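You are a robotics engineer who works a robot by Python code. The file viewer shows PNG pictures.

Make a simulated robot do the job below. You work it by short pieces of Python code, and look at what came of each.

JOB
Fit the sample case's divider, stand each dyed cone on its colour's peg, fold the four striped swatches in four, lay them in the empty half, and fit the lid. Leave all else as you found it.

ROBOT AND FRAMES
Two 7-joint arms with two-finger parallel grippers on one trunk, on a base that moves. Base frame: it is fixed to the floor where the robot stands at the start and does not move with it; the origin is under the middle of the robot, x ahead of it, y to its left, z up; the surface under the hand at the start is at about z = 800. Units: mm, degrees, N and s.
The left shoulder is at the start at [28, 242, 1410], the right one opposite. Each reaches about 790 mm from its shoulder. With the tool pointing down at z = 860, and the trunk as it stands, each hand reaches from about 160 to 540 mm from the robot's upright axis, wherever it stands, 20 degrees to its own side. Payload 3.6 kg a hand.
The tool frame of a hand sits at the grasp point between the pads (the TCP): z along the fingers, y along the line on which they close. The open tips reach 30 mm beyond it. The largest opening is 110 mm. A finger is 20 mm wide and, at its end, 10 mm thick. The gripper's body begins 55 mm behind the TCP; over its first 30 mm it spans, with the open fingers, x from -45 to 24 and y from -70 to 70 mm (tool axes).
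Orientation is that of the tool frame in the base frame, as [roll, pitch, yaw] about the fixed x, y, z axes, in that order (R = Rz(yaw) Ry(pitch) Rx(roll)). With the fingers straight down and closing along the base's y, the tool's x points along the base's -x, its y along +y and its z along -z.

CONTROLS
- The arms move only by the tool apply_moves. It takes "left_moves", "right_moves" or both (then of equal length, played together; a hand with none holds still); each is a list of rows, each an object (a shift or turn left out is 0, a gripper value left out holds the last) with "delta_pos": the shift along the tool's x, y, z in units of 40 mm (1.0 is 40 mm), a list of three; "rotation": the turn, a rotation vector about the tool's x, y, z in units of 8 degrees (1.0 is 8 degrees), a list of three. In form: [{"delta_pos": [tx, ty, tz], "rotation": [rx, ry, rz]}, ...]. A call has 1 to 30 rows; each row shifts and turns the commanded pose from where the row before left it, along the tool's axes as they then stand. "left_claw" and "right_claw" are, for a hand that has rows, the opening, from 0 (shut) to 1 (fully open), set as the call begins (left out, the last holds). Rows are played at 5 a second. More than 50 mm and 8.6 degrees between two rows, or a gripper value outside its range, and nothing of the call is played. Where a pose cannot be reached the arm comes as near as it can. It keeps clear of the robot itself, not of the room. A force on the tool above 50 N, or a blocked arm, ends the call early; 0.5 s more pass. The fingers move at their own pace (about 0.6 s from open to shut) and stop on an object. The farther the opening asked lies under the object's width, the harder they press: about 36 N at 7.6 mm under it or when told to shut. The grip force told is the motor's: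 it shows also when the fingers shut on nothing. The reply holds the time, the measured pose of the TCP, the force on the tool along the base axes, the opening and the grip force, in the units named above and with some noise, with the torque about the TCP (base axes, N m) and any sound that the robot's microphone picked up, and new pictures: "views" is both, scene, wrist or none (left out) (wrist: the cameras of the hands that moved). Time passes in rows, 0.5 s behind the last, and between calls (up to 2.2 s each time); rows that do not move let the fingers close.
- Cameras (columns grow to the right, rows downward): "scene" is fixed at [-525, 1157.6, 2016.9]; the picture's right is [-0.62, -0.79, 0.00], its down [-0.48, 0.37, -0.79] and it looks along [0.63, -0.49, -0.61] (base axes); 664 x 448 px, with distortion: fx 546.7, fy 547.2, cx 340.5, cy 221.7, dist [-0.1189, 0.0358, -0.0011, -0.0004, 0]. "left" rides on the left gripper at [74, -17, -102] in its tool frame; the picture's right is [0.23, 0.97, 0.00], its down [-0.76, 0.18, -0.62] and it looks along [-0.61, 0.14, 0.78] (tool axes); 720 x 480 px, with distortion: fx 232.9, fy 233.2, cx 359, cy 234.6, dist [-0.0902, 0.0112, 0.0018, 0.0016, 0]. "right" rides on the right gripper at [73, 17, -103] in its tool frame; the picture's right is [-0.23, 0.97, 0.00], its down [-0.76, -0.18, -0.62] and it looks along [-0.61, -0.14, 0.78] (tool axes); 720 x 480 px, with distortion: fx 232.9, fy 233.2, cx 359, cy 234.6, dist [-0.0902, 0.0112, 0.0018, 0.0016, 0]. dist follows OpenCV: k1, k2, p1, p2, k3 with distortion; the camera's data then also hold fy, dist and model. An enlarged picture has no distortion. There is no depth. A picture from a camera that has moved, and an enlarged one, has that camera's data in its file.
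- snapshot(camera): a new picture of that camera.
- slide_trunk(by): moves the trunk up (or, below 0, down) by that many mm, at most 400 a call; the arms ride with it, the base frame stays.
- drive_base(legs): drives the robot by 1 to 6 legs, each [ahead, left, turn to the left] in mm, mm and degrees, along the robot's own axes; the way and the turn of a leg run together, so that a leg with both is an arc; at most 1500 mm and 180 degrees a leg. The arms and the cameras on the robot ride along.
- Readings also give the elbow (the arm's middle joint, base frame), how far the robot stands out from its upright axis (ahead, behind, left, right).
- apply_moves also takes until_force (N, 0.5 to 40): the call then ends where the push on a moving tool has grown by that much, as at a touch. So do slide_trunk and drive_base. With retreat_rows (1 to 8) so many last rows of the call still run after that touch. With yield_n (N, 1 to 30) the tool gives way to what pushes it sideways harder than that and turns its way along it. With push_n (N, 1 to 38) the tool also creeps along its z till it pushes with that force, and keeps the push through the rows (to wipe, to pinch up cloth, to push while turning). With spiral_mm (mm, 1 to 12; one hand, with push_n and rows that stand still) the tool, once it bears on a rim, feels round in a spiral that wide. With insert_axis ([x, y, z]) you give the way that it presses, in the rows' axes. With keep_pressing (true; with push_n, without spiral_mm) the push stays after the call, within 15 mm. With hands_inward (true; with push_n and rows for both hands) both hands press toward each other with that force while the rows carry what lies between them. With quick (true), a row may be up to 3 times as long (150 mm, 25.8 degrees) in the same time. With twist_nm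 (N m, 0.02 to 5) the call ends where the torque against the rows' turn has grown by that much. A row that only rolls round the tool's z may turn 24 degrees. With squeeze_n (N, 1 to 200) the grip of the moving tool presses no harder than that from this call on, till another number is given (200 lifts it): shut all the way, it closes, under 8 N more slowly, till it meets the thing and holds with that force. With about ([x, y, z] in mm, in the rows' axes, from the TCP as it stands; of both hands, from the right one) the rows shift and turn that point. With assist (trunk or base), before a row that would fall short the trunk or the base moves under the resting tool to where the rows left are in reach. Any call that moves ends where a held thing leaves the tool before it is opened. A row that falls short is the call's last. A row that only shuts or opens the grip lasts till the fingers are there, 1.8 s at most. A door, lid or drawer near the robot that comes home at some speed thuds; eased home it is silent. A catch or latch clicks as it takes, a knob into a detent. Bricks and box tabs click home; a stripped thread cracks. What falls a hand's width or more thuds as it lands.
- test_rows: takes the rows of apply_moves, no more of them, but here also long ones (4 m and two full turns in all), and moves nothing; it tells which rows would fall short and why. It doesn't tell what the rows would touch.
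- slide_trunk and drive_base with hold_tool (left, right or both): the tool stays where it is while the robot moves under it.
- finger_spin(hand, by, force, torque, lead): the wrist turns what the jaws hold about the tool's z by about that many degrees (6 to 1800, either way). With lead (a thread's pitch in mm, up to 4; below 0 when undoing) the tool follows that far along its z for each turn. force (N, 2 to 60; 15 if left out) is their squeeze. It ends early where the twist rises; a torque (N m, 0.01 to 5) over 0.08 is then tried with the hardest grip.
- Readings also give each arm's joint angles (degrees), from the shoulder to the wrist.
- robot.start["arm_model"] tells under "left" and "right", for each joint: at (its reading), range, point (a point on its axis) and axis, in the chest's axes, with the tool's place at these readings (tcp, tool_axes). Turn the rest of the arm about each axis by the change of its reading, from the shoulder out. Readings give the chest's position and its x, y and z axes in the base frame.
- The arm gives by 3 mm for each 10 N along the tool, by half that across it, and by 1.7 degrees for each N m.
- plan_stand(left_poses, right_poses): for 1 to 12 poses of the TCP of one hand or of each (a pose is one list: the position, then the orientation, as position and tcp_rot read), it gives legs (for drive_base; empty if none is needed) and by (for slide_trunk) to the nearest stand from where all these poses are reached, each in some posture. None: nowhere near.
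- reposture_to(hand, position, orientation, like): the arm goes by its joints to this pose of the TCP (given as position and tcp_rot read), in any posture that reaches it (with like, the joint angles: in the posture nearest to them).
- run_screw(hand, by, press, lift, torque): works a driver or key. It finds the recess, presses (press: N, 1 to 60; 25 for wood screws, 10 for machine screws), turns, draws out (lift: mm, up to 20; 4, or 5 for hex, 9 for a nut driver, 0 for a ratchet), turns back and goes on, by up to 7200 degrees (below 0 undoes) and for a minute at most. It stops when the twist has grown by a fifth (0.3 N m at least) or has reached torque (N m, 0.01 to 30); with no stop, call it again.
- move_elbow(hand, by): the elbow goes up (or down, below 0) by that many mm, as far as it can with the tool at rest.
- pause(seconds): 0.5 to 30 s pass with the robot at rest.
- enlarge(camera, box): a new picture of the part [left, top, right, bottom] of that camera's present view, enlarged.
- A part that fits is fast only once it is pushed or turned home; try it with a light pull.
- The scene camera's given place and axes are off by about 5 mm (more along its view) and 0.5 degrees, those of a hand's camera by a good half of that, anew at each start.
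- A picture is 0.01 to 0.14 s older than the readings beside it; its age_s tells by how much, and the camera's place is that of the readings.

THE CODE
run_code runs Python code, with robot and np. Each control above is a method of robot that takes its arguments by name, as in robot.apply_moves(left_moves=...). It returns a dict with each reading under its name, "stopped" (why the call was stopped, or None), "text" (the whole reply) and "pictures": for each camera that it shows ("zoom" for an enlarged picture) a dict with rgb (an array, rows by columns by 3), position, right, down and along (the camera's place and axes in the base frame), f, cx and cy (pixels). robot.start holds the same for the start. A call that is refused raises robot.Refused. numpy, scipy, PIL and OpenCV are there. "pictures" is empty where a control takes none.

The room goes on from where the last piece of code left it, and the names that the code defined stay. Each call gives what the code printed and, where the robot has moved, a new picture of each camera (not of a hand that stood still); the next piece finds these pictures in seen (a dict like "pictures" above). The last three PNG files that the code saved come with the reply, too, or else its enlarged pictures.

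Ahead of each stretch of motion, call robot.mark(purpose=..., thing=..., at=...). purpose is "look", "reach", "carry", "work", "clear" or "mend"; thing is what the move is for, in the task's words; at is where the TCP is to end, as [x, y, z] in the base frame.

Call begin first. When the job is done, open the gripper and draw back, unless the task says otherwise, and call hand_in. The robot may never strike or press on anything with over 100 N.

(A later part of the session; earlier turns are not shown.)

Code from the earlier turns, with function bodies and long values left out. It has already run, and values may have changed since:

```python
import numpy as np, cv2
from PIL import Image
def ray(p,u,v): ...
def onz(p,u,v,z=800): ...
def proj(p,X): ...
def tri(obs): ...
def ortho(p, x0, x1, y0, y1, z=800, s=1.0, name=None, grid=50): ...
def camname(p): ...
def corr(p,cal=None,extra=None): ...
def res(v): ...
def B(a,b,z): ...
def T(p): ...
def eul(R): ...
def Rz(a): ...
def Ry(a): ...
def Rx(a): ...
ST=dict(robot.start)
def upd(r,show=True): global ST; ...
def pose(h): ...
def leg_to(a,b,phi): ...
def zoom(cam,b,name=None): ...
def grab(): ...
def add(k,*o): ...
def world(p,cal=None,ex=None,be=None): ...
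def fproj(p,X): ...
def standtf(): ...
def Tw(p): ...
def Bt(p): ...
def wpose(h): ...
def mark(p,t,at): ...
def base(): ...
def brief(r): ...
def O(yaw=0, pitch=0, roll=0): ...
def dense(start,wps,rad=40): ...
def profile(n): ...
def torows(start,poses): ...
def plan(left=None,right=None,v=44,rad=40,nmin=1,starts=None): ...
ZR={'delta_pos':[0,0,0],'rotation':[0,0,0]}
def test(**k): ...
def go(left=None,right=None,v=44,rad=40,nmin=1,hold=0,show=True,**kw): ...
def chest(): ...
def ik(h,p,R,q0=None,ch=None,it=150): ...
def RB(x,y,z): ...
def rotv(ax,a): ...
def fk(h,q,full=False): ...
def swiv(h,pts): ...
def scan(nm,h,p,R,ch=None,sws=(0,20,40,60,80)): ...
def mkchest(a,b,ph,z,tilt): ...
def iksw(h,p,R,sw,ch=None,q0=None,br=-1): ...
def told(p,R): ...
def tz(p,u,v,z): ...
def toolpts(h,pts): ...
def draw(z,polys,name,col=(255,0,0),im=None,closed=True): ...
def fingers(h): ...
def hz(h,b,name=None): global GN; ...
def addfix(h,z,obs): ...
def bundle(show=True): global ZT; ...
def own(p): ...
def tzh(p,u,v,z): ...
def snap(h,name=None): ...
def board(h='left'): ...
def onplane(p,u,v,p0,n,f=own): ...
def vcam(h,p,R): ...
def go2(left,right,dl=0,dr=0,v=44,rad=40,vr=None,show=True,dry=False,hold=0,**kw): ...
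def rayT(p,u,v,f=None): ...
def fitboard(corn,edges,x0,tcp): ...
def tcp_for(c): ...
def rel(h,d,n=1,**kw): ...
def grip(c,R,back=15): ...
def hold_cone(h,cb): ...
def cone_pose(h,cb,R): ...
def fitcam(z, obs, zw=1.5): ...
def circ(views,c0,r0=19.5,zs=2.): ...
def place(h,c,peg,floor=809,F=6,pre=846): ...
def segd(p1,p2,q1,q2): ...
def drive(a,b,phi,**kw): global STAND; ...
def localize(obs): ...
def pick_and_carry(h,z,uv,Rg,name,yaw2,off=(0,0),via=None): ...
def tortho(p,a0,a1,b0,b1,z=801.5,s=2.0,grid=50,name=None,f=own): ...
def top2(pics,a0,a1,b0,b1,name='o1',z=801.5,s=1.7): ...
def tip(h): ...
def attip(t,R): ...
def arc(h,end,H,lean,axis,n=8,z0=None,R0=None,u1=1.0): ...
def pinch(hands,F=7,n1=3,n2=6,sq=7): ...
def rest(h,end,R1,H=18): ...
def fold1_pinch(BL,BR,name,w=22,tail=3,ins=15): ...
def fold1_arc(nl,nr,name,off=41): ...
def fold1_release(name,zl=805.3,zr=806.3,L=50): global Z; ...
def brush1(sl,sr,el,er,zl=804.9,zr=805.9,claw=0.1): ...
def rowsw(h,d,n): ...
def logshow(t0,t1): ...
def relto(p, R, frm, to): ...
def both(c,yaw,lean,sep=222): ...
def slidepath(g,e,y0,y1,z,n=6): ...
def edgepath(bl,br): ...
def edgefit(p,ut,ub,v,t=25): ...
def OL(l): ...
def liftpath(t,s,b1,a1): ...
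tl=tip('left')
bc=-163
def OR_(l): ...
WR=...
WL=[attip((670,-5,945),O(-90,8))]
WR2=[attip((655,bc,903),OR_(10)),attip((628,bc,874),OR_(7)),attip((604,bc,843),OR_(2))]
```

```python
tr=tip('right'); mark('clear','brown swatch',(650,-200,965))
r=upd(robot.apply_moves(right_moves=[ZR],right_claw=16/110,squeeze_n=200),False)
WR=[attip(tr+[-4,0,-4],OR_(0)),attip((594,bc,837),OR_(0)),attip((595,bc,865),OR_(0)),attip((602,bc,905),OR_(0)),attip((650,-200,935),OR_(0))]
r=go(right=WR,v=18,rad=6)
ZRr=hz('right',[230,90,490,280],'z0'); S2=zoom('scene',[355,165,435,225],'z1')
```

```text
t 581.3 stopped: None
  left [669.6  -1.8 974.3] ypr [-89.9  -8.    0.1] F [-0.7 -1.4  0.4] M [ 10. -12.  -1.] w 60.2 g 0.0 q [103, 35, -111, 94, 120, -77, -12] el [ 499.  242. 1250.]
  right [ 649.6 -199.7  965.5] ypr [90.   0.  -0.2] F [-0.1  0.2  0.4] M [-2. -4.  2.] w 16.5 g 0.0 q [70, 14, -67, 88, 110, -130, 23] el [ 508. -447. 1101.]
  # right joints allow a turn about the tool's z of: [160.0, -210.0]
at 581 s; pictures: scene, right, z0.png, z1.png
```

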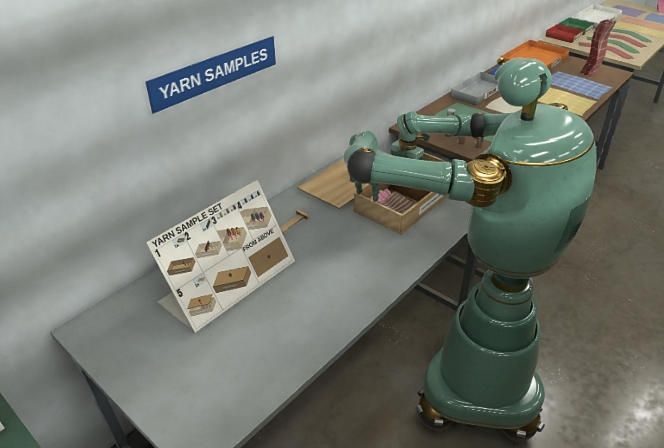

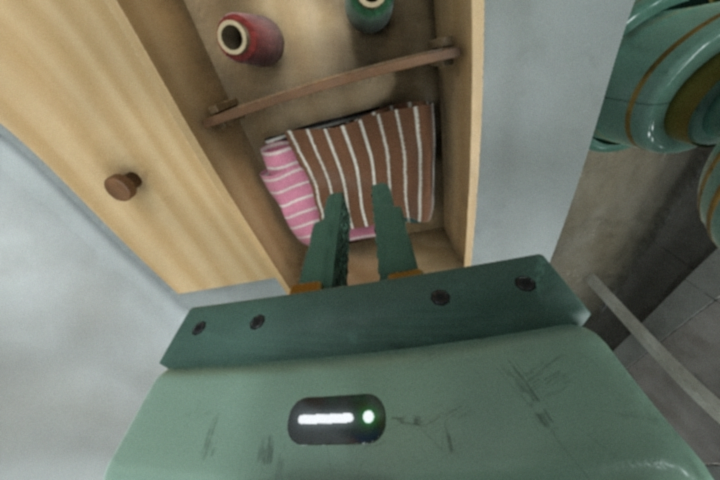

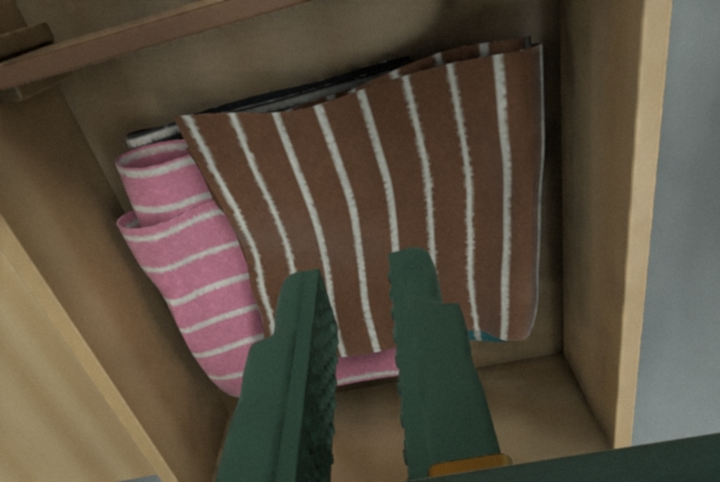

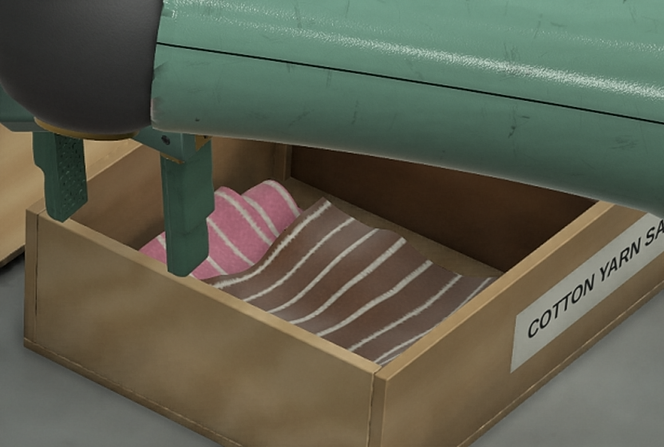

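```python
WR=[attip((700,-330,1000),O(90))]
mark('reach','lid',WR[-1][0])
r=go(right=WR,v=40,right_claw=60/110,show=False)
r=drive(238,-85,28,hold_tool='both')
Rf=snap('right','r')
```

```text
t 587.3 stopped: None
  left [669.8  -6.  974.6] ypr [-90.2  -7.6  -0.2] F [ 0.2 -2.2  0.1] M [24. -5. -2.] w 60.2 g 0.0 q [99, -8, -106, 76, 125, -81, -13] el [ 488.  232. 1236.]
  right [ 698.8 -334.2 1030. ] ypr [89.9  0.2  0. ] F [-0.1  0.   0.5] M [ 2. -4.  2.] w 59.9 g 0.1 q [52, 103, -54, 132, 120, -94, -3] el [ 527. -560. 1277.]
base (array([241.8, -85.7]), np.float64(27.11))
at 587 s; pictures: scene, right, left, r.png
```

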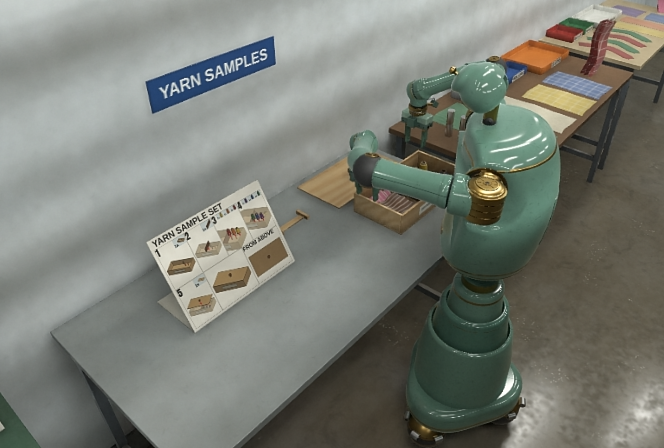

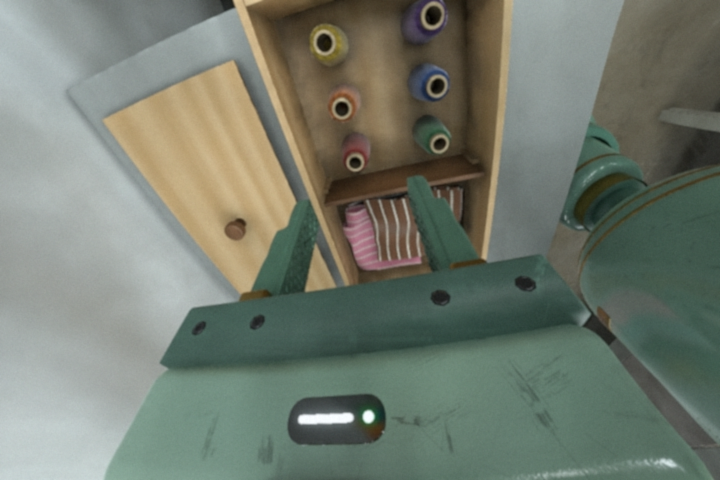

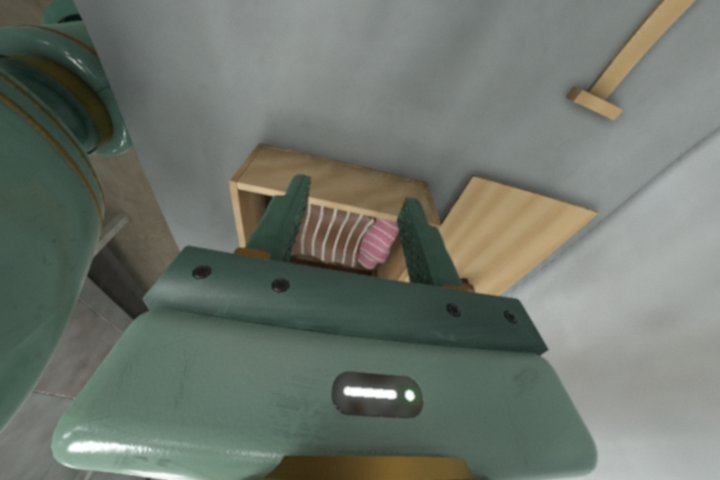

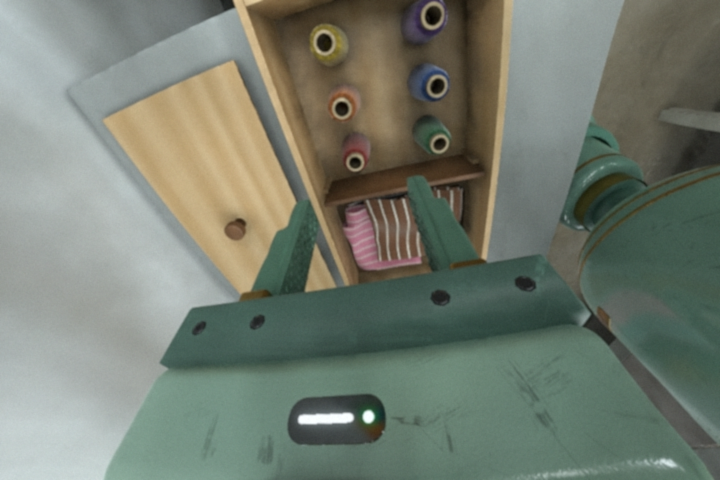

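```python
ZC=hz('right',[215,0,535,300],'z0'); ZD=hz('right',[90,50,350,310],'z1'); ZE=hz('left',[215,130,610,300],'z2')
localize([(ZE,'case top FL',0,0)][:0]+[(snap('left'),'case top FL',230,181),(snap('left'),'lid FL',473,176),(snap('left'),'lid BL',598,211),(Rf,'knob',234,231),(Rf,'case top BR',233,0)])
print(tip('left'),tip('right'))
```

```text
base err change [ 2.22 -4.89  0.7 ] res [-0.9 -4.   3.  -3.1  0.8 -0.4  1.5 -3.6 -3.  -6.3] (array([242.96, -90.95]), np.float64(27.82))
[669.9 -10.  944.9] [ 703.  -333.9 1000. ]
at 587 s; pictures: z0.png, z1.png, z2.png
```

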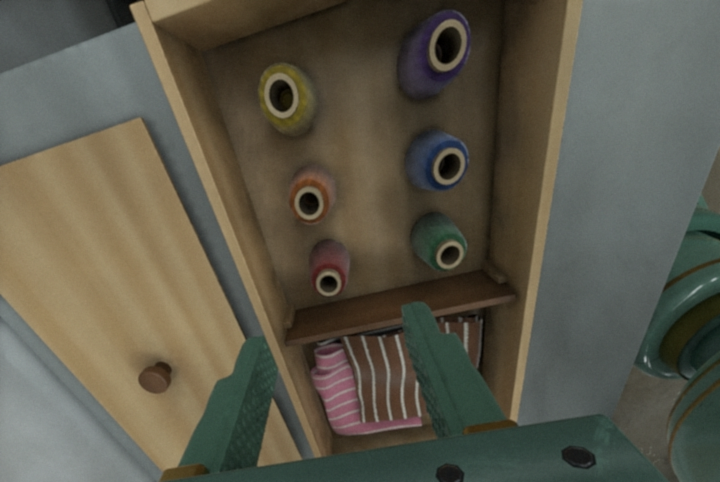

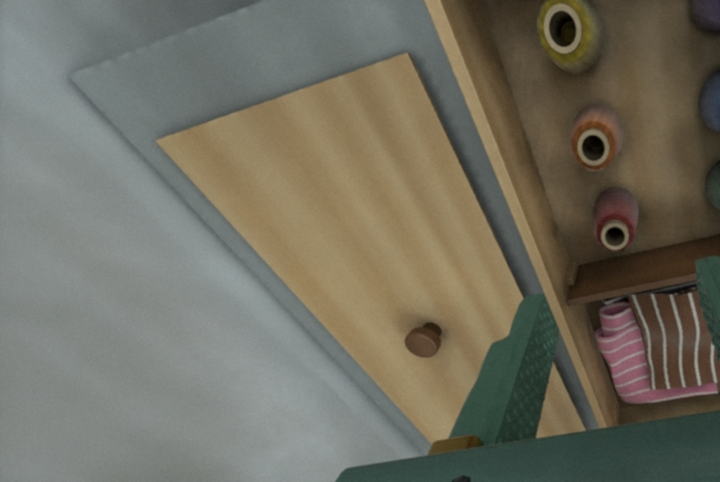

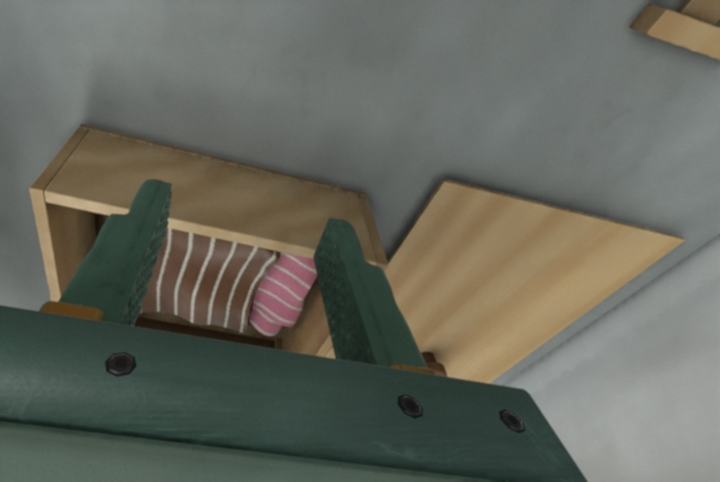

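```python
from scipy.ndimage import map_coordinates, gaussian_filter
def fitedge(p,A,Bq,z,w=4,n=24,mode='warm'):
    im=p['rgb'].astype(float); g=gaussian_filter(im[...,0]-im[...,2] if mode=='warm' else im.mean(2),0.7)
    A=np.array(A,float);Bq=np.array(Bq,float); d=(Bq-A)/np.linalg.norm(Bq-A); nn=np.array([-d[1],d[0]]); P=[]
    for s in np.linspace(0.04,0.96,n):
        c=A+(Bq-A)*s; ts=np.arange(-w,w+.01,0.25); pr=0
        for o in(-2,-1,0,1,2):
            q=c[None]+ts[:,None]*nn+o*d; pr=pr+map_coordinates(g,[q[:,1],q[:,0]],order=1)
        gr=np.abs(np.gradient(pr))**4; t=(gr*ts).sum()/gr.sum(); u,v=c+t*nn; P.append(tzh(p,u,v,z)[:2])
    P=np.array(P); m=P.mean(0); U,S,V=np.linalg.svd(P-m); e=V[0]
    ang=np.degrees(np.arctan2(e[1],e[0]))%180; 
    return np.round(m,1),round(float(ang if ang<135 else ang-180),2),round(float(S[1]/np.sqrt(n)),2)
for z in(886,):
    print('case front',fitedge(ZC,(582,5),(517,420),z)); print('case back',fitedge(ZC,(131,8),(262,335),z)); print('case BR',tzh(ZC,129,5,z))
for z in(812,):
    print('lid front',fitedge(ZD,(409,55),(523,293),z)); print('lid back',fitedge(ZD,(158,142),(430,441),z)); print('lid right',fitedge(ZD,(158,140),(407,53),z))
    print('lid FR',tzh(ZD,408,53,z),'BR',tzh(ZD,156,140,z))
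print('knob',tzh(ZD,422,342,838))
print('LEFT: case left',fitedge(ZE,(32,187),(140,207),886,w=3,mode='g'),'case FL',tzh(ZE,29,187,886),'BL',tzh(ZE,387,264,886))
print('lid left',fitedge(ZE,(445,180),(684,239),812),'lid FL',tzh(ZE,444,180,812),'BL',tzh(ZE,685,240,812),'back',fitedge(ZE,(684,241),(492,384),812))
```

```text
case front (array([ 559.8, -317.9]), 90.65, 0.05)
case back (array([ 778.8, -398.1]), 90.23, 0.03)
case BR [ 779.  -476.2  886. ]
lid front (array([ 829. , -360.9]), 90.92, 0.1)
lid back (array([1050.3, -287.4]), 90.77, 0.08)
lid right (array([ 935.6, -443.5]), 1.13, 0.04)
lid FR [ 830.9 -444.8  812. ] BR [1051.1 -440.8  812. ]
knob [ 936.8 -234.8  838. ]
LEFT: case left (array([586.7, -62. ]), 1.84, 0.76) case FL [556.4 -62.2 886. ] BL [772.2 -62.6 886. ]
lid left (array([925.9, -31.5]), 0.64, 0.11) lid FL [820.1 -33.3 812. ] BL [1042.   -31.7  812. ] back (array([1043.4, -134.8]), 90.94, 0.05)
at 587 s; pictures: none, as the robot has not moved
```

```python
RK=O(90.4)
WR=[attip((880,-255,930),RK),attip((936.5,-235,862),RK)]
if 'fall short' not in test(right=WR+[attip((936.5,-235,818),RK)],v=40,rad=30):
    mark('reach','lid',(936.5,-235,848))
    r=go(right=WR,v=40,rad=30)
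    ZK=hz('right',[290,120,430,220],'z0'); Rf=snap('right')
```

```text
11 rows: every row is in reach
t 589.5 stopped: None
  left [670.5  -5.2 974.6] ypr [-89.5  -7.7  -0.2] F [ 0.3 -2.1  0. ] M [23. -3. -2.] w 60.2 g 0.2 q [99, -8, -106, 76, 125, -81, -13] el [ 485.  230. 1236.]
  right [ 936.2 -233.9  891.8] ypr [90.6  0.1  0.2] F [-0.2  0.   0.7] M [ 3. -4.  2.] w 59.9 g 0.0 q [59, 46, -49, 60, 97, -107, -23] el [ 681. -371. 1107.]
  # right joints allow a turn about the tool's z of: [190.0, -140.0]
at 590 s; pictures: scene, right, z0.png
```

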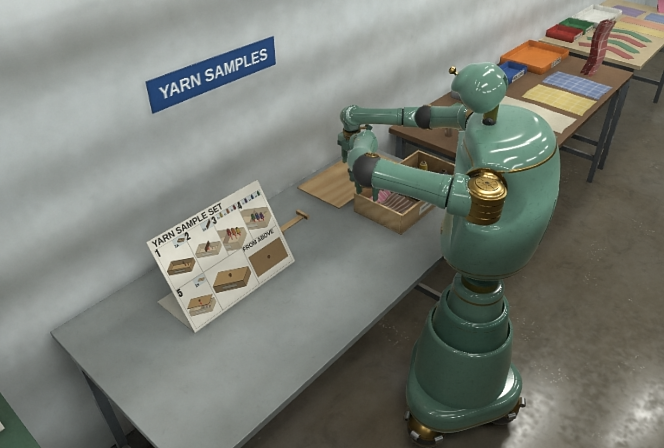

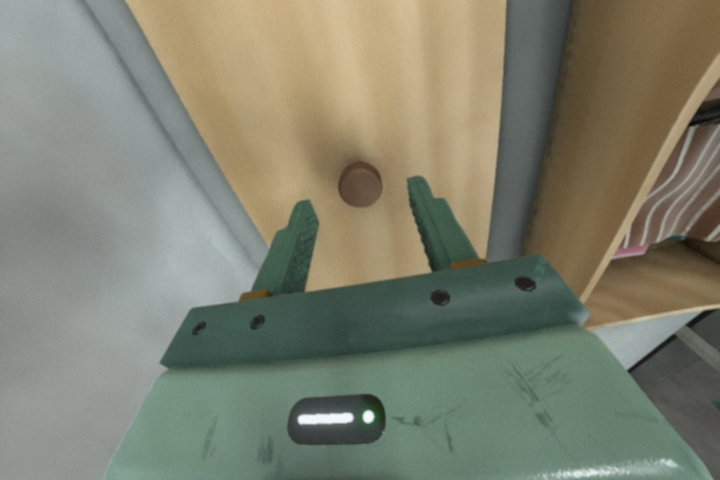

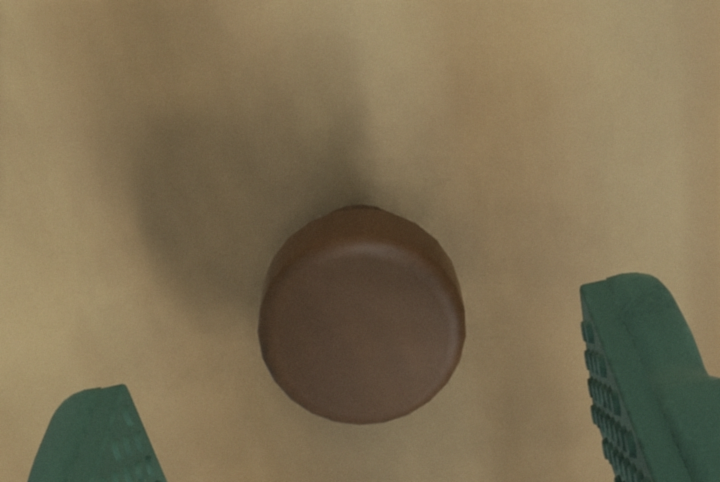

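```python
X,e=tri([(own(ZK),362,334),(own(ZD),422,342)]); print(T(X),e)
for z in(838,841,844): print(z,tzh(ZK,362,334,z),np.linalg.norm(tzh(ZK,259,325,z-1)-tzh(ZK,466,325,z-1)))
ZF=hz('right',[100,0,620,290],'z1')
```

```text
[ 939.5 -231.6  835.2] [1.3, 1.3]
838 [ 939.1 -231.6  838. ] 32.267880877175706
841 [ 938.8 -233.1  841. ] 31.637880937522368
844 [ 938.4 -234.6  844. ] 31.00788099786928
at 590 s; pictures: z1.png
```

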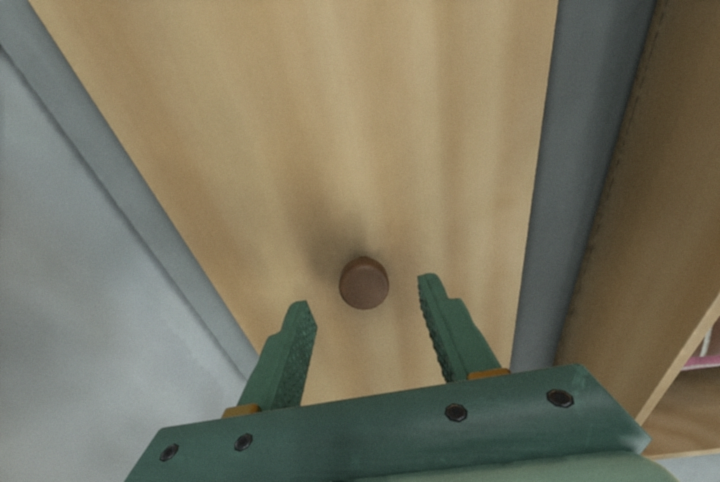

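```python
print(tip('left'), tip('right'), base())
```

```text
[670.4  -9.2 944.9] [ 936.1 -233.9  861.8] (array([242.9, -91. ]), np.float64(27.82))
at 590 s; pictures: none, as the robot has not moved
```

```python
PR=snap('right','r0'); PL=snap('left','l0'); ZS=zoom('scene',[330,120,500,250],'s0')
print(ST['text'])
```

```text
time: 589.5
left_position: [651.7, 152.7, 974.6]
left_tcp_rot: [-179.8, 7.7, 103.6]
left_ft_force: [0.8, -2.0, 0.0]
left_ft_torque: [0.23, 0.02, -0.02]
left_gripper_width: 60.2
left_gripper_force: 0.2
left_joint angles: [98.8, -7.9, -106.1, 76.0, 124.6, -81.1, -13.2]
left_elbow: [417.8, 340.0, 1236.0]
right_position: [962.3, -9.9, 891.8]
right_tcp_rot: [179.8, -0.1, -76.3]
right_ft_force: [-0.2, 0.0, 0.7]
right_ft_torque: [0.04, -0.03, 0.02]
right_gripper_width: 59.9
right_gripper_force: 0.0
right_joint angles: [59.4, 46.2, -49.2, 60.2, 96.6, -106.6, -23.3]
right_elbow: [744.8, -201.1, 1107.0]
right joints allow a turn about the tool's z of: [190.0, -140.0]
trunk travel left (down, up): [-346.0, 417.0]
robot x, y, heading: [254.7, -27.7, 40.9]
stands out: [600.0, 320.0, 300.0, 540.0]
chest position: [286.2, -2.7, 1232.6]
chest axes: [[0.749, 0.6534, -0.1101], [-0.6574, 0.7535, 0.0002], [0.0831, 0.0722, 0.9939]]
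at 590 s; pictures: r0.png, l0.png, s0.png
```

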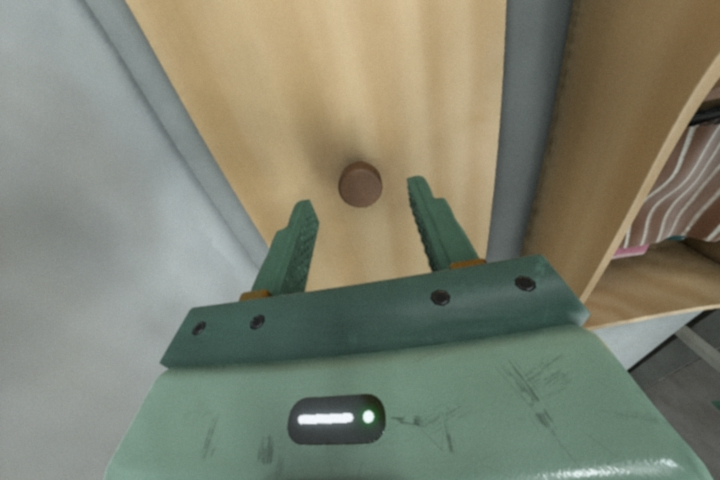

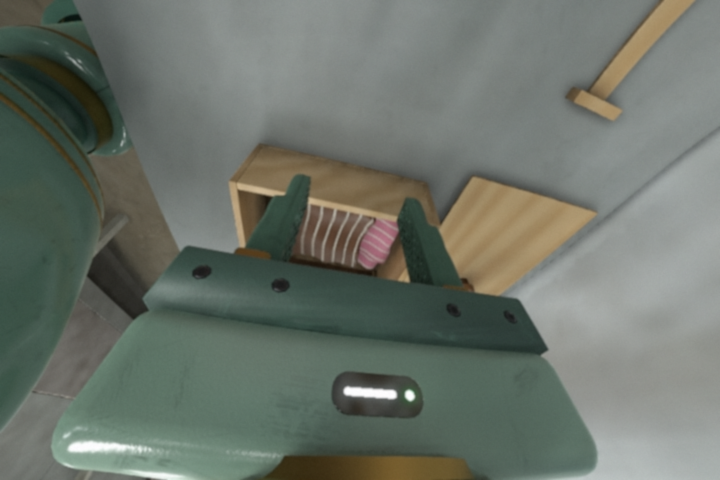

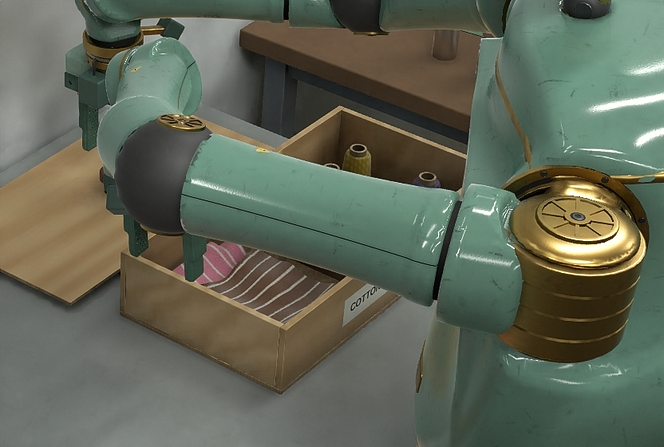

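```python
RK=O(90.4)
tg=attip((938.5,-232.8,819),RK)
mark('reach','lid',tg[0])
r=go(right=[tg],v=15,until_force=6)
print(r['stopped'], tip('right'))
if not r['stopped']:
    r=upd(robot.apply_moves(right_moves=[ZR]*4,right_claw=0.0,squeeze_n=200))
print(tip('right'))
```

```text
t 591.7 stopped: None
  left [670.3  -5.3 974.6] ypr [-89.5  -7.7  -0.2] F [ 0.1 -2.2  0.2] M [23. -6. -1.] w 60.2 g 0.0 q [99, -8, -106, 76, 125, -81, -13] el [ 485.  230. 1236.]
  right [ 939.5 -233.6  848.9] ypr [90.1  0.1  0. ] F [0.  0.1 0.1] M [0. 1. 0.] w 59.9 g 0.1 q [58, 42, -49, 52, 91, -99, -30] el [ 681. -352. 1092.]
  # right joints allow a turn about the tool's z of: [200.0, -140.0]
None [ 939.5 -233.6  818.9]
t 592.8 stopped: None
  left [670.3  -5.5 974.6] ypr [-89.5  -7.7  -0.2] F [ 0.2 -2.1 -0.1] M [22. -3. -1.] w 60.2 g 0.1 q [99, -8, -106, 76, 125, -81, -13] el [ 485.  230. 1236.]
  right [ 938.9 -234.   849.1] ypr [90.1 -0.2 -0.5] F [ 0.6 -0.9  1.4] M [ -4. -41.   0.] w 31.2 g 36.3 q [57, 43, -49, 53, 91, -98, -30] el [ 679. -356. 1091.]
  # right joints allow a turn about the tool's z of: [200.0, -140.0]
[ 939.1 -233.9  819.1]
at 593 s; pictures: scene, right
```

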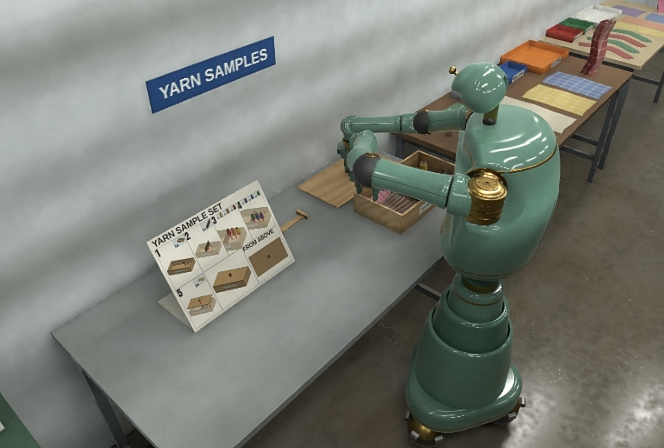

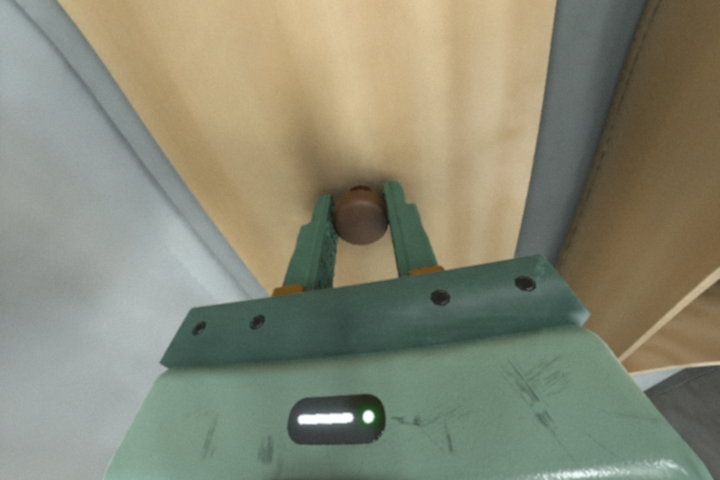

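```python
G0=tip('right').copy(); pG,RG=wpose('right')
PL1=snap('left','l1')
ZF2=hz('right',[40,0,620,300],'zf2')
RC=O(90.4-0.42)
way=[attip((939,-233.9,925),RK),attip((671.3,-267.7,925),RC),attip((671.3,-267.7,885),RC)]
test(right=way,v=30,rad=30)
```

```text
16 rows: every row is in reach
at 593 s; pictures: scene, l1.png, zf2.png
```

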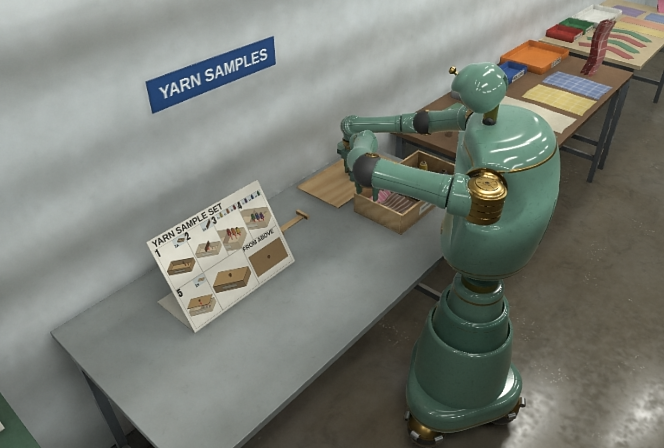

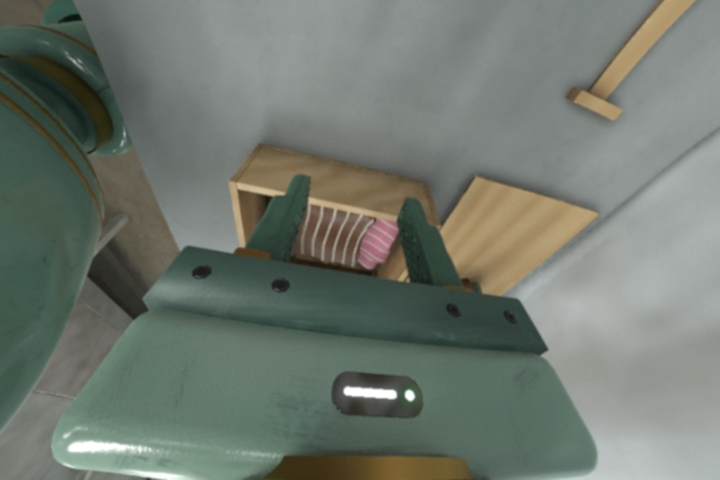

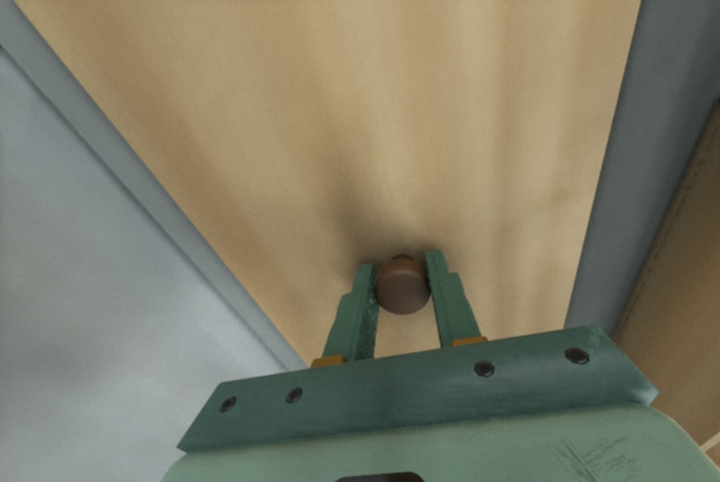

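```python
ZL1=hz('left',[440,150,620,270],'zl1')
ZL2=hz('left',[210,125,460,290],'zl2')
print(ZL1['rgb'].shape, ZL2['rgb'].shape)
```

```text
(482, 720, 3) (482, 720, 3)
at 593 s; pictures: zl1.png, zl2.png
```

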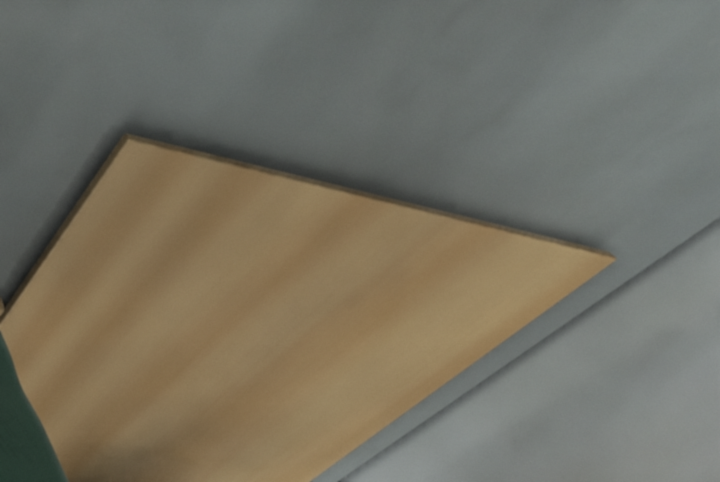

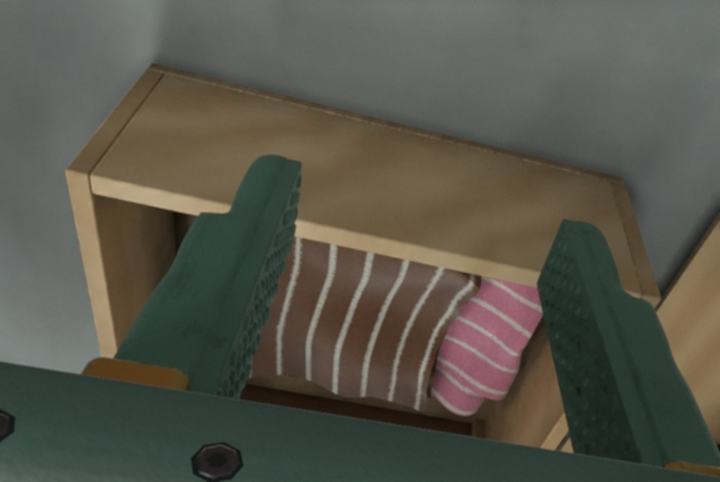

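```python
for z in (812,815):
    a=tzh(ZL1,129,139,z); b=tzh(ZL1,615,259,z); print('lid',z,a,b,np.linalg.norm(a-b),(a+b)/2, np.degrees(np.arctan2(b[1]-a[1],b[0]-a[0])))
a=tzh(ZL2,66,170,886); b=tzh(ZL2,661,298,886); print('case top',a,b,np.linalg.norm(a-b),(a+b)/2, np.degrees(np.arctan2(b[1]-a[1],b[0]-a[0])))
a=tzh(ZL2,152,64,800); b=tzh(ZL2,625,178,800); print('case bot',a,b,np.linalg.norm(a-b),(a+b)/2, np.degrees(np.arctan2(b[1]-a[1],b[0]-a[0])))
print('lid edges right cam')
print(fitedge(ZF2,(22,5),(300,358),815,w=6))
print(fitedge(ZF2,(640,5),(567,322),815,w=6))
```

```text
lid 812 [825.1 -33.3 812. ] [1045.   -31.1  812. ] 219.968497665214 [935.  -32.2 812. ] 0.5505794823991464
lid 815 [823.  -31.9 815. ] [1040.4  -29.8  815. ] 217.3682741563134 [931.7 -30.9 815. ] 0.5505794823991529
case top [557.1 -62.7 886. ] [773.7 -63.  886. ] 216.61370565232482 [665.4 -62.8 886. ] -0.07370359329071315
case bot [556.4 -65.  800. ] [776.2 -64.5 800. ] 219.73286204663827 [666.3 -64.7 800. ] 0.14277405473085988
lid edges right cam
(array([1052.1, -298.4]), 90.73, 0.03)
(array([ 834.3, -260.6]), 91.48, 0.03)
at 593 s; pictures: none, as the robot has not moved
```

```python
tgt=attip((669.8,-266.9,915),O(89.9))
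mark('carry','lid',attip((669.8,-266.9,897),O(89.9))[0])
r=go(right=[attip((939,-233.9,890),RK),attip((915,-237,928),RK)],v=22,rad=25,hold=2)
PL2=snap('left','l2'); ZF3=hz('right',[40,0,620,300],'zf3')
```

```text
t 595.3 stopped: None
  left [670.9  -5.3 974.4] ypr [-89.5  -7.7  -0.2] F [ 0.1 -2.2 -0.1] M [22. -5. -2.] w 60.2 g 0.0 q [99, -8, -106, 76, 125, -81, -13] el [ 485.  230. 1236.]
  right [ 915.6 -235.5  958.3] ypr [90.2  0.1  0.5] F [ 0.1 -0.  -5.5] M [-1.  1.  0.] w 31.2 g 36.1 q [62, 53, -49, 74, 108, -118, -10] el [ 679. -401. 1131.]
  # right joints allow a turn about the tool's z of: [180.0, -160.0]
at 595 s; pictures: scene, right, l2.png, zf3.png
```

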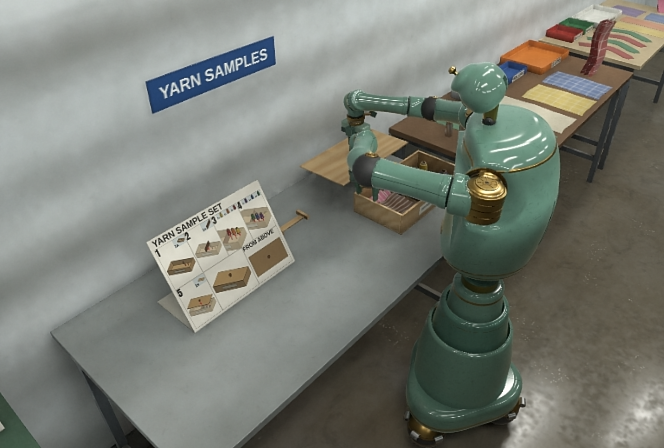

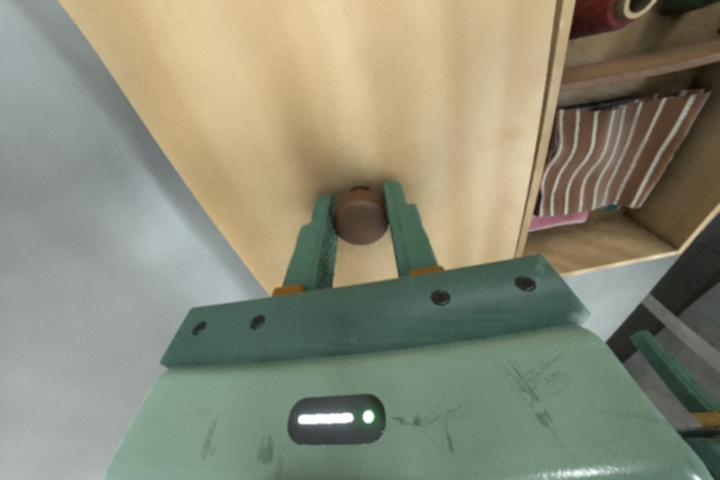

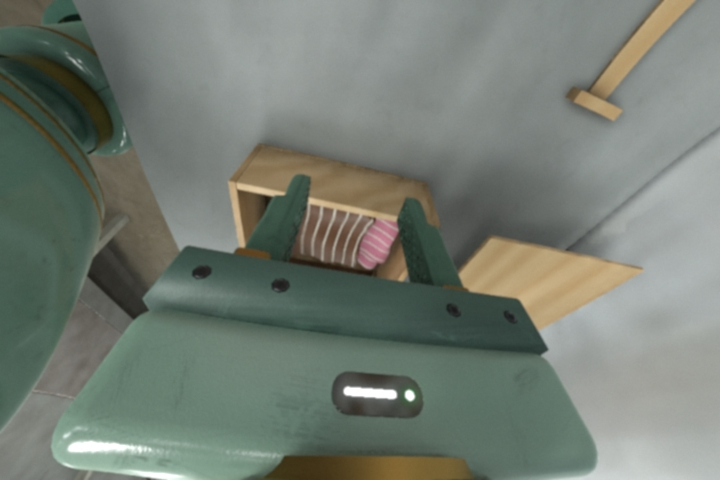

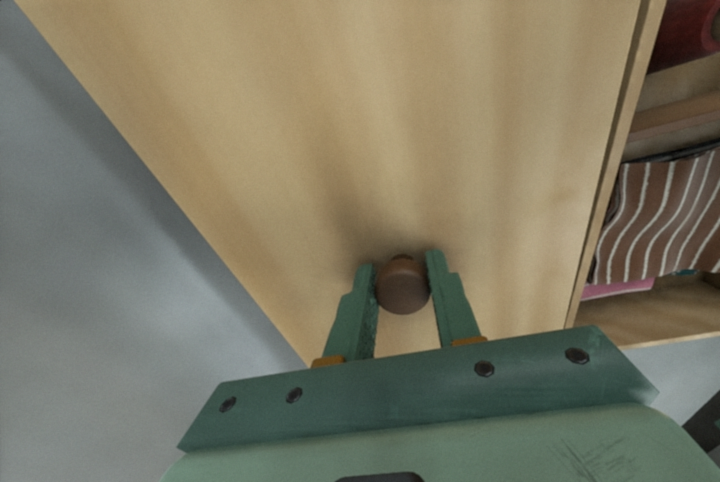

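```python
ZL3=hz('left',[460,200,660,333],'zl3')
print(fitedge(ZF3,(20,5),(300,358),815+109,w=6))
print(fitedge(ZF3,(638,5),(566,322),815+109,w=3))
```

```text
(array([1026.9, -300.3]), 91.0, 0.04)
(array([ 808.8, -261.8]), 92.3, 0.3)
at 595 s; pictures: zl3.png
```

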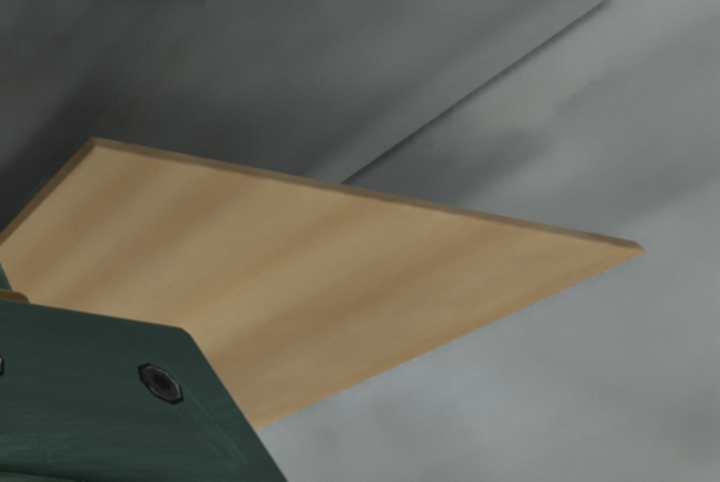

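```python
for z in (918,921,924,927):
    a=tzh(ZL3,96,144,z); b=tzh(ZL3,645,250,z); print('lid',z,a,b,round(np.linalg.norm(a-b),1),(a+b)/2, round(np.degrees(np.arctan2(b[1]-a[1],b[0]-a[0])),2))
print(tip('right'))
```

```text
lid 918 [804.8 -37.4 918. ] [1024.1  -32.2  918. ] 219.4 [914.4 -34.8 918. ] 1.34
lid 921 [801.7 -34.9 921. ] [1016.6  -29.9  921. ] 215.0 [909.1 -32.4 921. ] 1.34
lid 924 [798.6 -32.5 924. ] [1009.   -27.6  924. ] 210.5 [903.8 -30.1 924. ] 1.34
lid 927 [795.5 -30.1 927. ] [1001.5  -25.3  927. ] 206.0 [898.5 -27.7 927. ] 1.34
[ 915.3 -235.6  928.3]
at 595 s; pictures: none, as the robot has not moved
```

```python
RC=O(89.8)
r=go(right=[attip((700,-263.2,928),RC),attip((669.8,-266.9,917),RC)],v=30,rad=25,hold=2)
PL3=snap('left','l3'); ZL4=hz('left',[210,125,460,290],'zl4'); ZS=zoom('scene',[340,135,470,240],'s1')
print(tip('right'))
```

```text
t 598.0 stopped: None
  left [670.5  -5.4 974.5] ypr [-89.5  -7.7  -0.2] F [ 0.2 -2.3 -0.1] M [25. -5. -1.] w 60.2 g 0.0 q [99, -8, -106, 76, 125, -81, -13] el [ 485.  230. 1236.]
  right [ 669.7 -268.   946.4] ypr [90.1  0.1  0. ] F [-0.1  0.2 -5.3] M [-3. -1.  1.] w 31.2 g 36.2 q [39, 87, -53, 137, 100, -93, 16] el [ 586. -536. 1208.]
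  # right joints allow a turn about the tool's z of: [150.0, -180.0]
[ 669.7 -268.1  916.4]
at 598 s; pictures: scene, right, l3.png, zl4.png, s1.png
```

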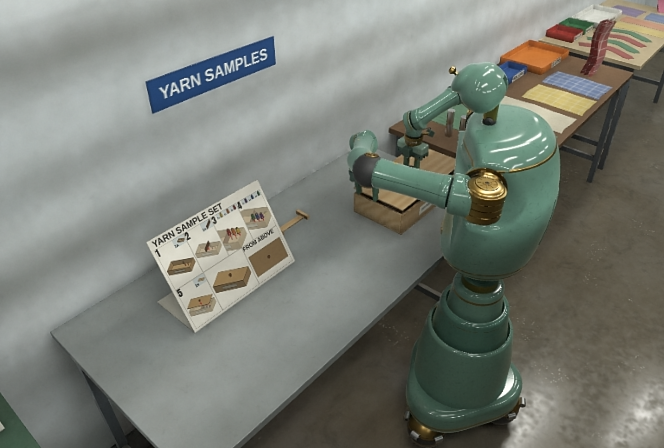

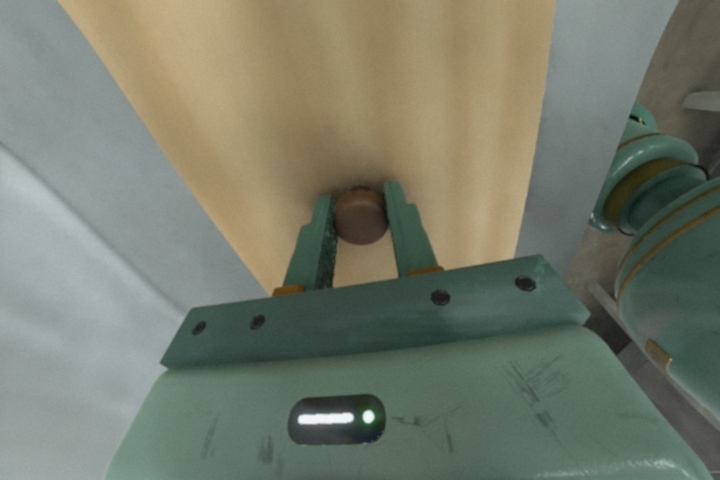

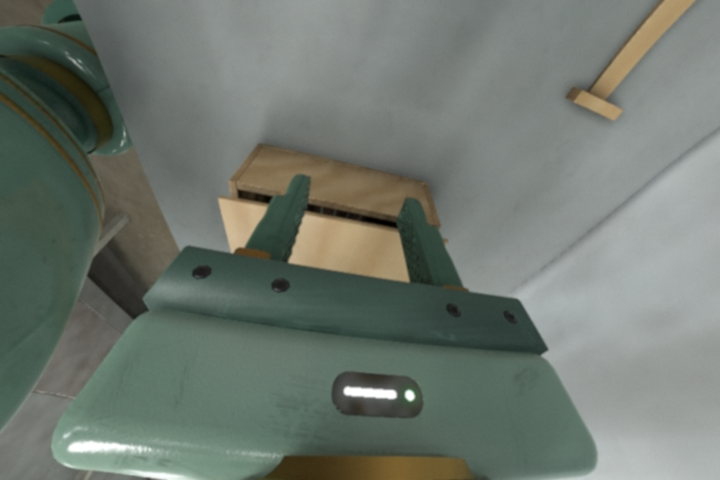

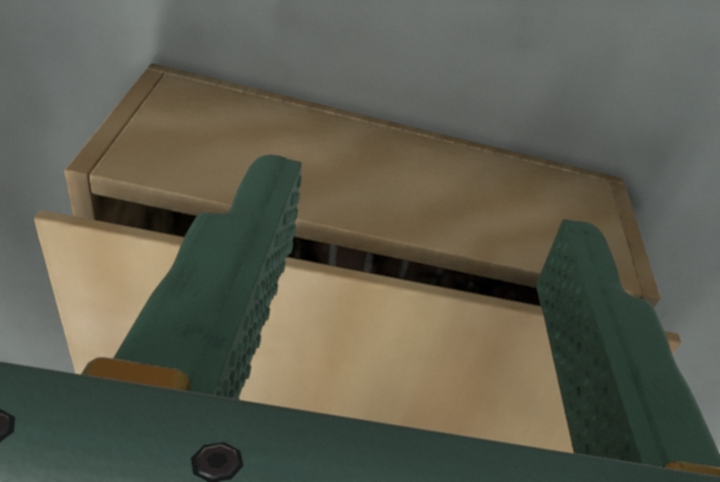

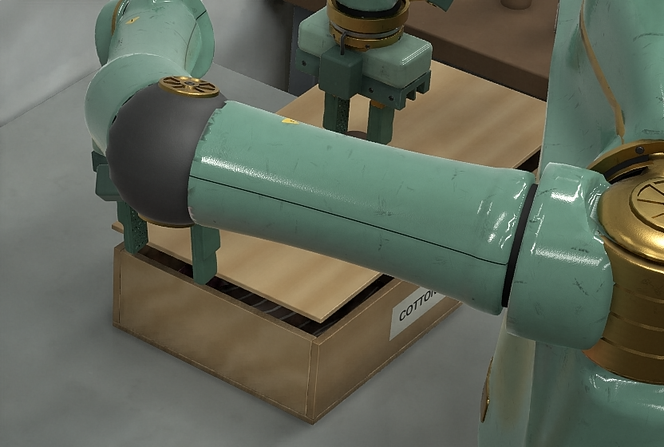

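```python
ZA=hz('left',[205,160,295,220],'za'); ZB=hz('left',[400,200,490,260],'zb'); ZS2=zoom('scene',[350,170,440,235],'s2')
```

```text
at 598 s; pictures: za.png, zb.png, s2.png
```

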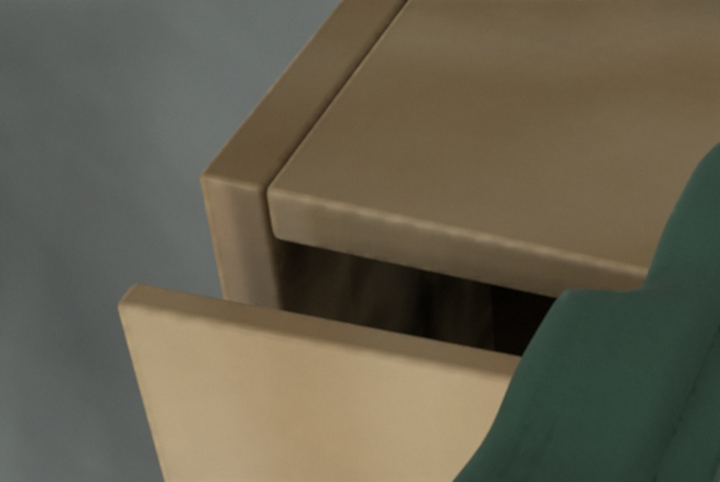

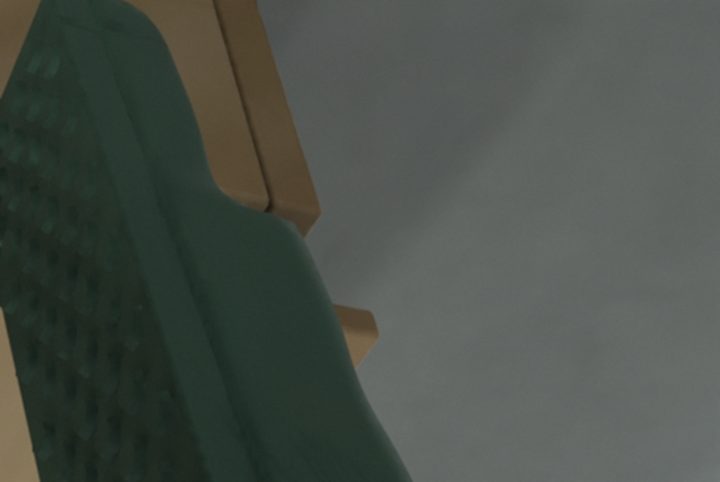

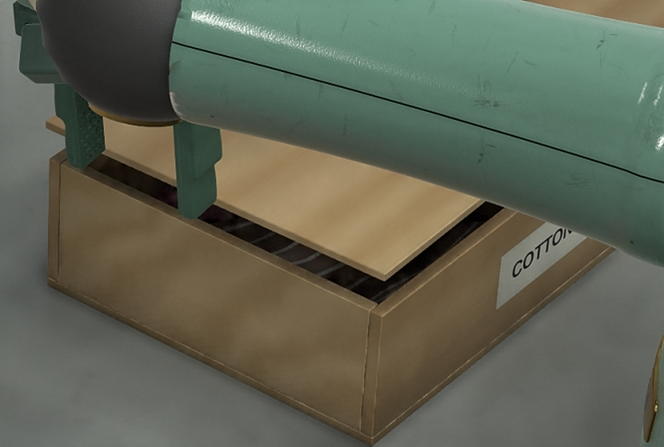

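```python
cF=tzh(ZA,201,176,886); cB=tzh(ZB,321,213,886); print('case',cF,cB,np.linalg.norm(cF-cB))
for z in (903,905,907,909,911):
    a=tzh(ZA,118,306,z); b=tzh(ZB,379,336,z); print('lid top',z,a,b,round(np.linalg.norm(a-b),1),(a+b-cF-cB)/2, round(np.degrees(np.arctan2(b[1]-a[1],b[0]-a[0])),2))
for z in (899,901,903,905):
    a=tzh(ZA,133,284,z); b=tzh(ZB,371,310,z); print('lid bot',z,a,b,round(np.linalg.norm(a-b),1),(a+b-cF-cB)/2)
print('scene')
sF=tzh(ZS2,381,318,886); sB=tzh(ZS2,50,157,886); print(sF,sB,np.linalg.norm(sF-sB))
for z in (903,905,907,909,911):
    a=tzh(ZS2,386,276,z); b=tzh(ZS2,45,122,z); print(z,a-sF,b-sB)
```

```text
case [557.  -62.7 886. ] [773.7 -63.3 886. ] 216.74286340013063
lid top 903 [553.2 -71.2 903. ] [780.6 -67.9 903. ] 227.4 [ 1.6 -6.6 17. ] 0.83
lid top 905 [554.4 -69.3 905. ] [779.  -66.1 905. ] 224.6 [ 1.4 -4.7 19. ] 0.83
lid top 907 [555.7 -67.5 907. ] [777.4 -64.3 907. ] 221.8 [ 1.2 -2.9 21. ] 0.83
lid top 909 [556.9 -65.6 909. ] [775.9 -62.4 909. ] 219.0 [ 1.1 -1.  23. ] 0.83
lid top 911 [558.1 -63.7 911. ] [774.3 -60.6 911. ] 216.2 [ 0.9  0.9 25. ] 0.83
lid bot 899 [553.2 -70.9 899. ] [780.1 -67.3 899. ] 226.9 [ 1.3 -6.1 13. ]
lid bot 901 [554.4 -69.1 901. ] [778.5 -65.5 901. ] 224.1 [ 1.2 -4.3 15. ]
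lid bot 903 [555.6 -67.2 903. ] [777.  -63.7 903. ] 221.4 [ 1.  -2.4 17. ]
lid bot 905 [556.8 -65.4 905. ] [775.5 -61.9 905. ] 218.7 [ 0.8 -0.6 19. ]
scene
[553.1 -59.2 886. ] [773.  -61.6 886. ] 219.83614943912002
903 [  6.5 -11.4  17. ] [ 7.6 -4.5 17. ]
905 [ 5. -9. 19.] [ 5.7 -2.2 19. ]
907 [ 3.5 -6.7 21. ] [ 3.8  0.2 21. ]
909 [ 2.  -4.3 23. ] [ 1.9  2.5 23. ]
911 [ 0.4 -2.  25. ] [-0.   4.8 25. ]
at 598 s; pictures: none, as the robot has not moved
```

```python
Z0=zoom('scene',[330,120,500,250])
Z0c=dict(Z0); Z0c['rgb']=np.array(Image.open('s0.png').convert('RGB'))
ZS3=zoom('scene',[385,135,465,190],'s3')
def crop(p,b,s,name):
    im=Image.fromarray(p['rgb']).crop(b).resize(((b[2]-b[0])*s,(b[3]-b[1])*s),Image.BICUBIC); im.save(name+'.png')
crop(Z0c,(280,85,400,165),6,'c0')
ZS4=zoom('scene',[345,175,385,205],'s4')
```

```text
at 598 s; pictures: s3.png, c0.png, s4.png
```

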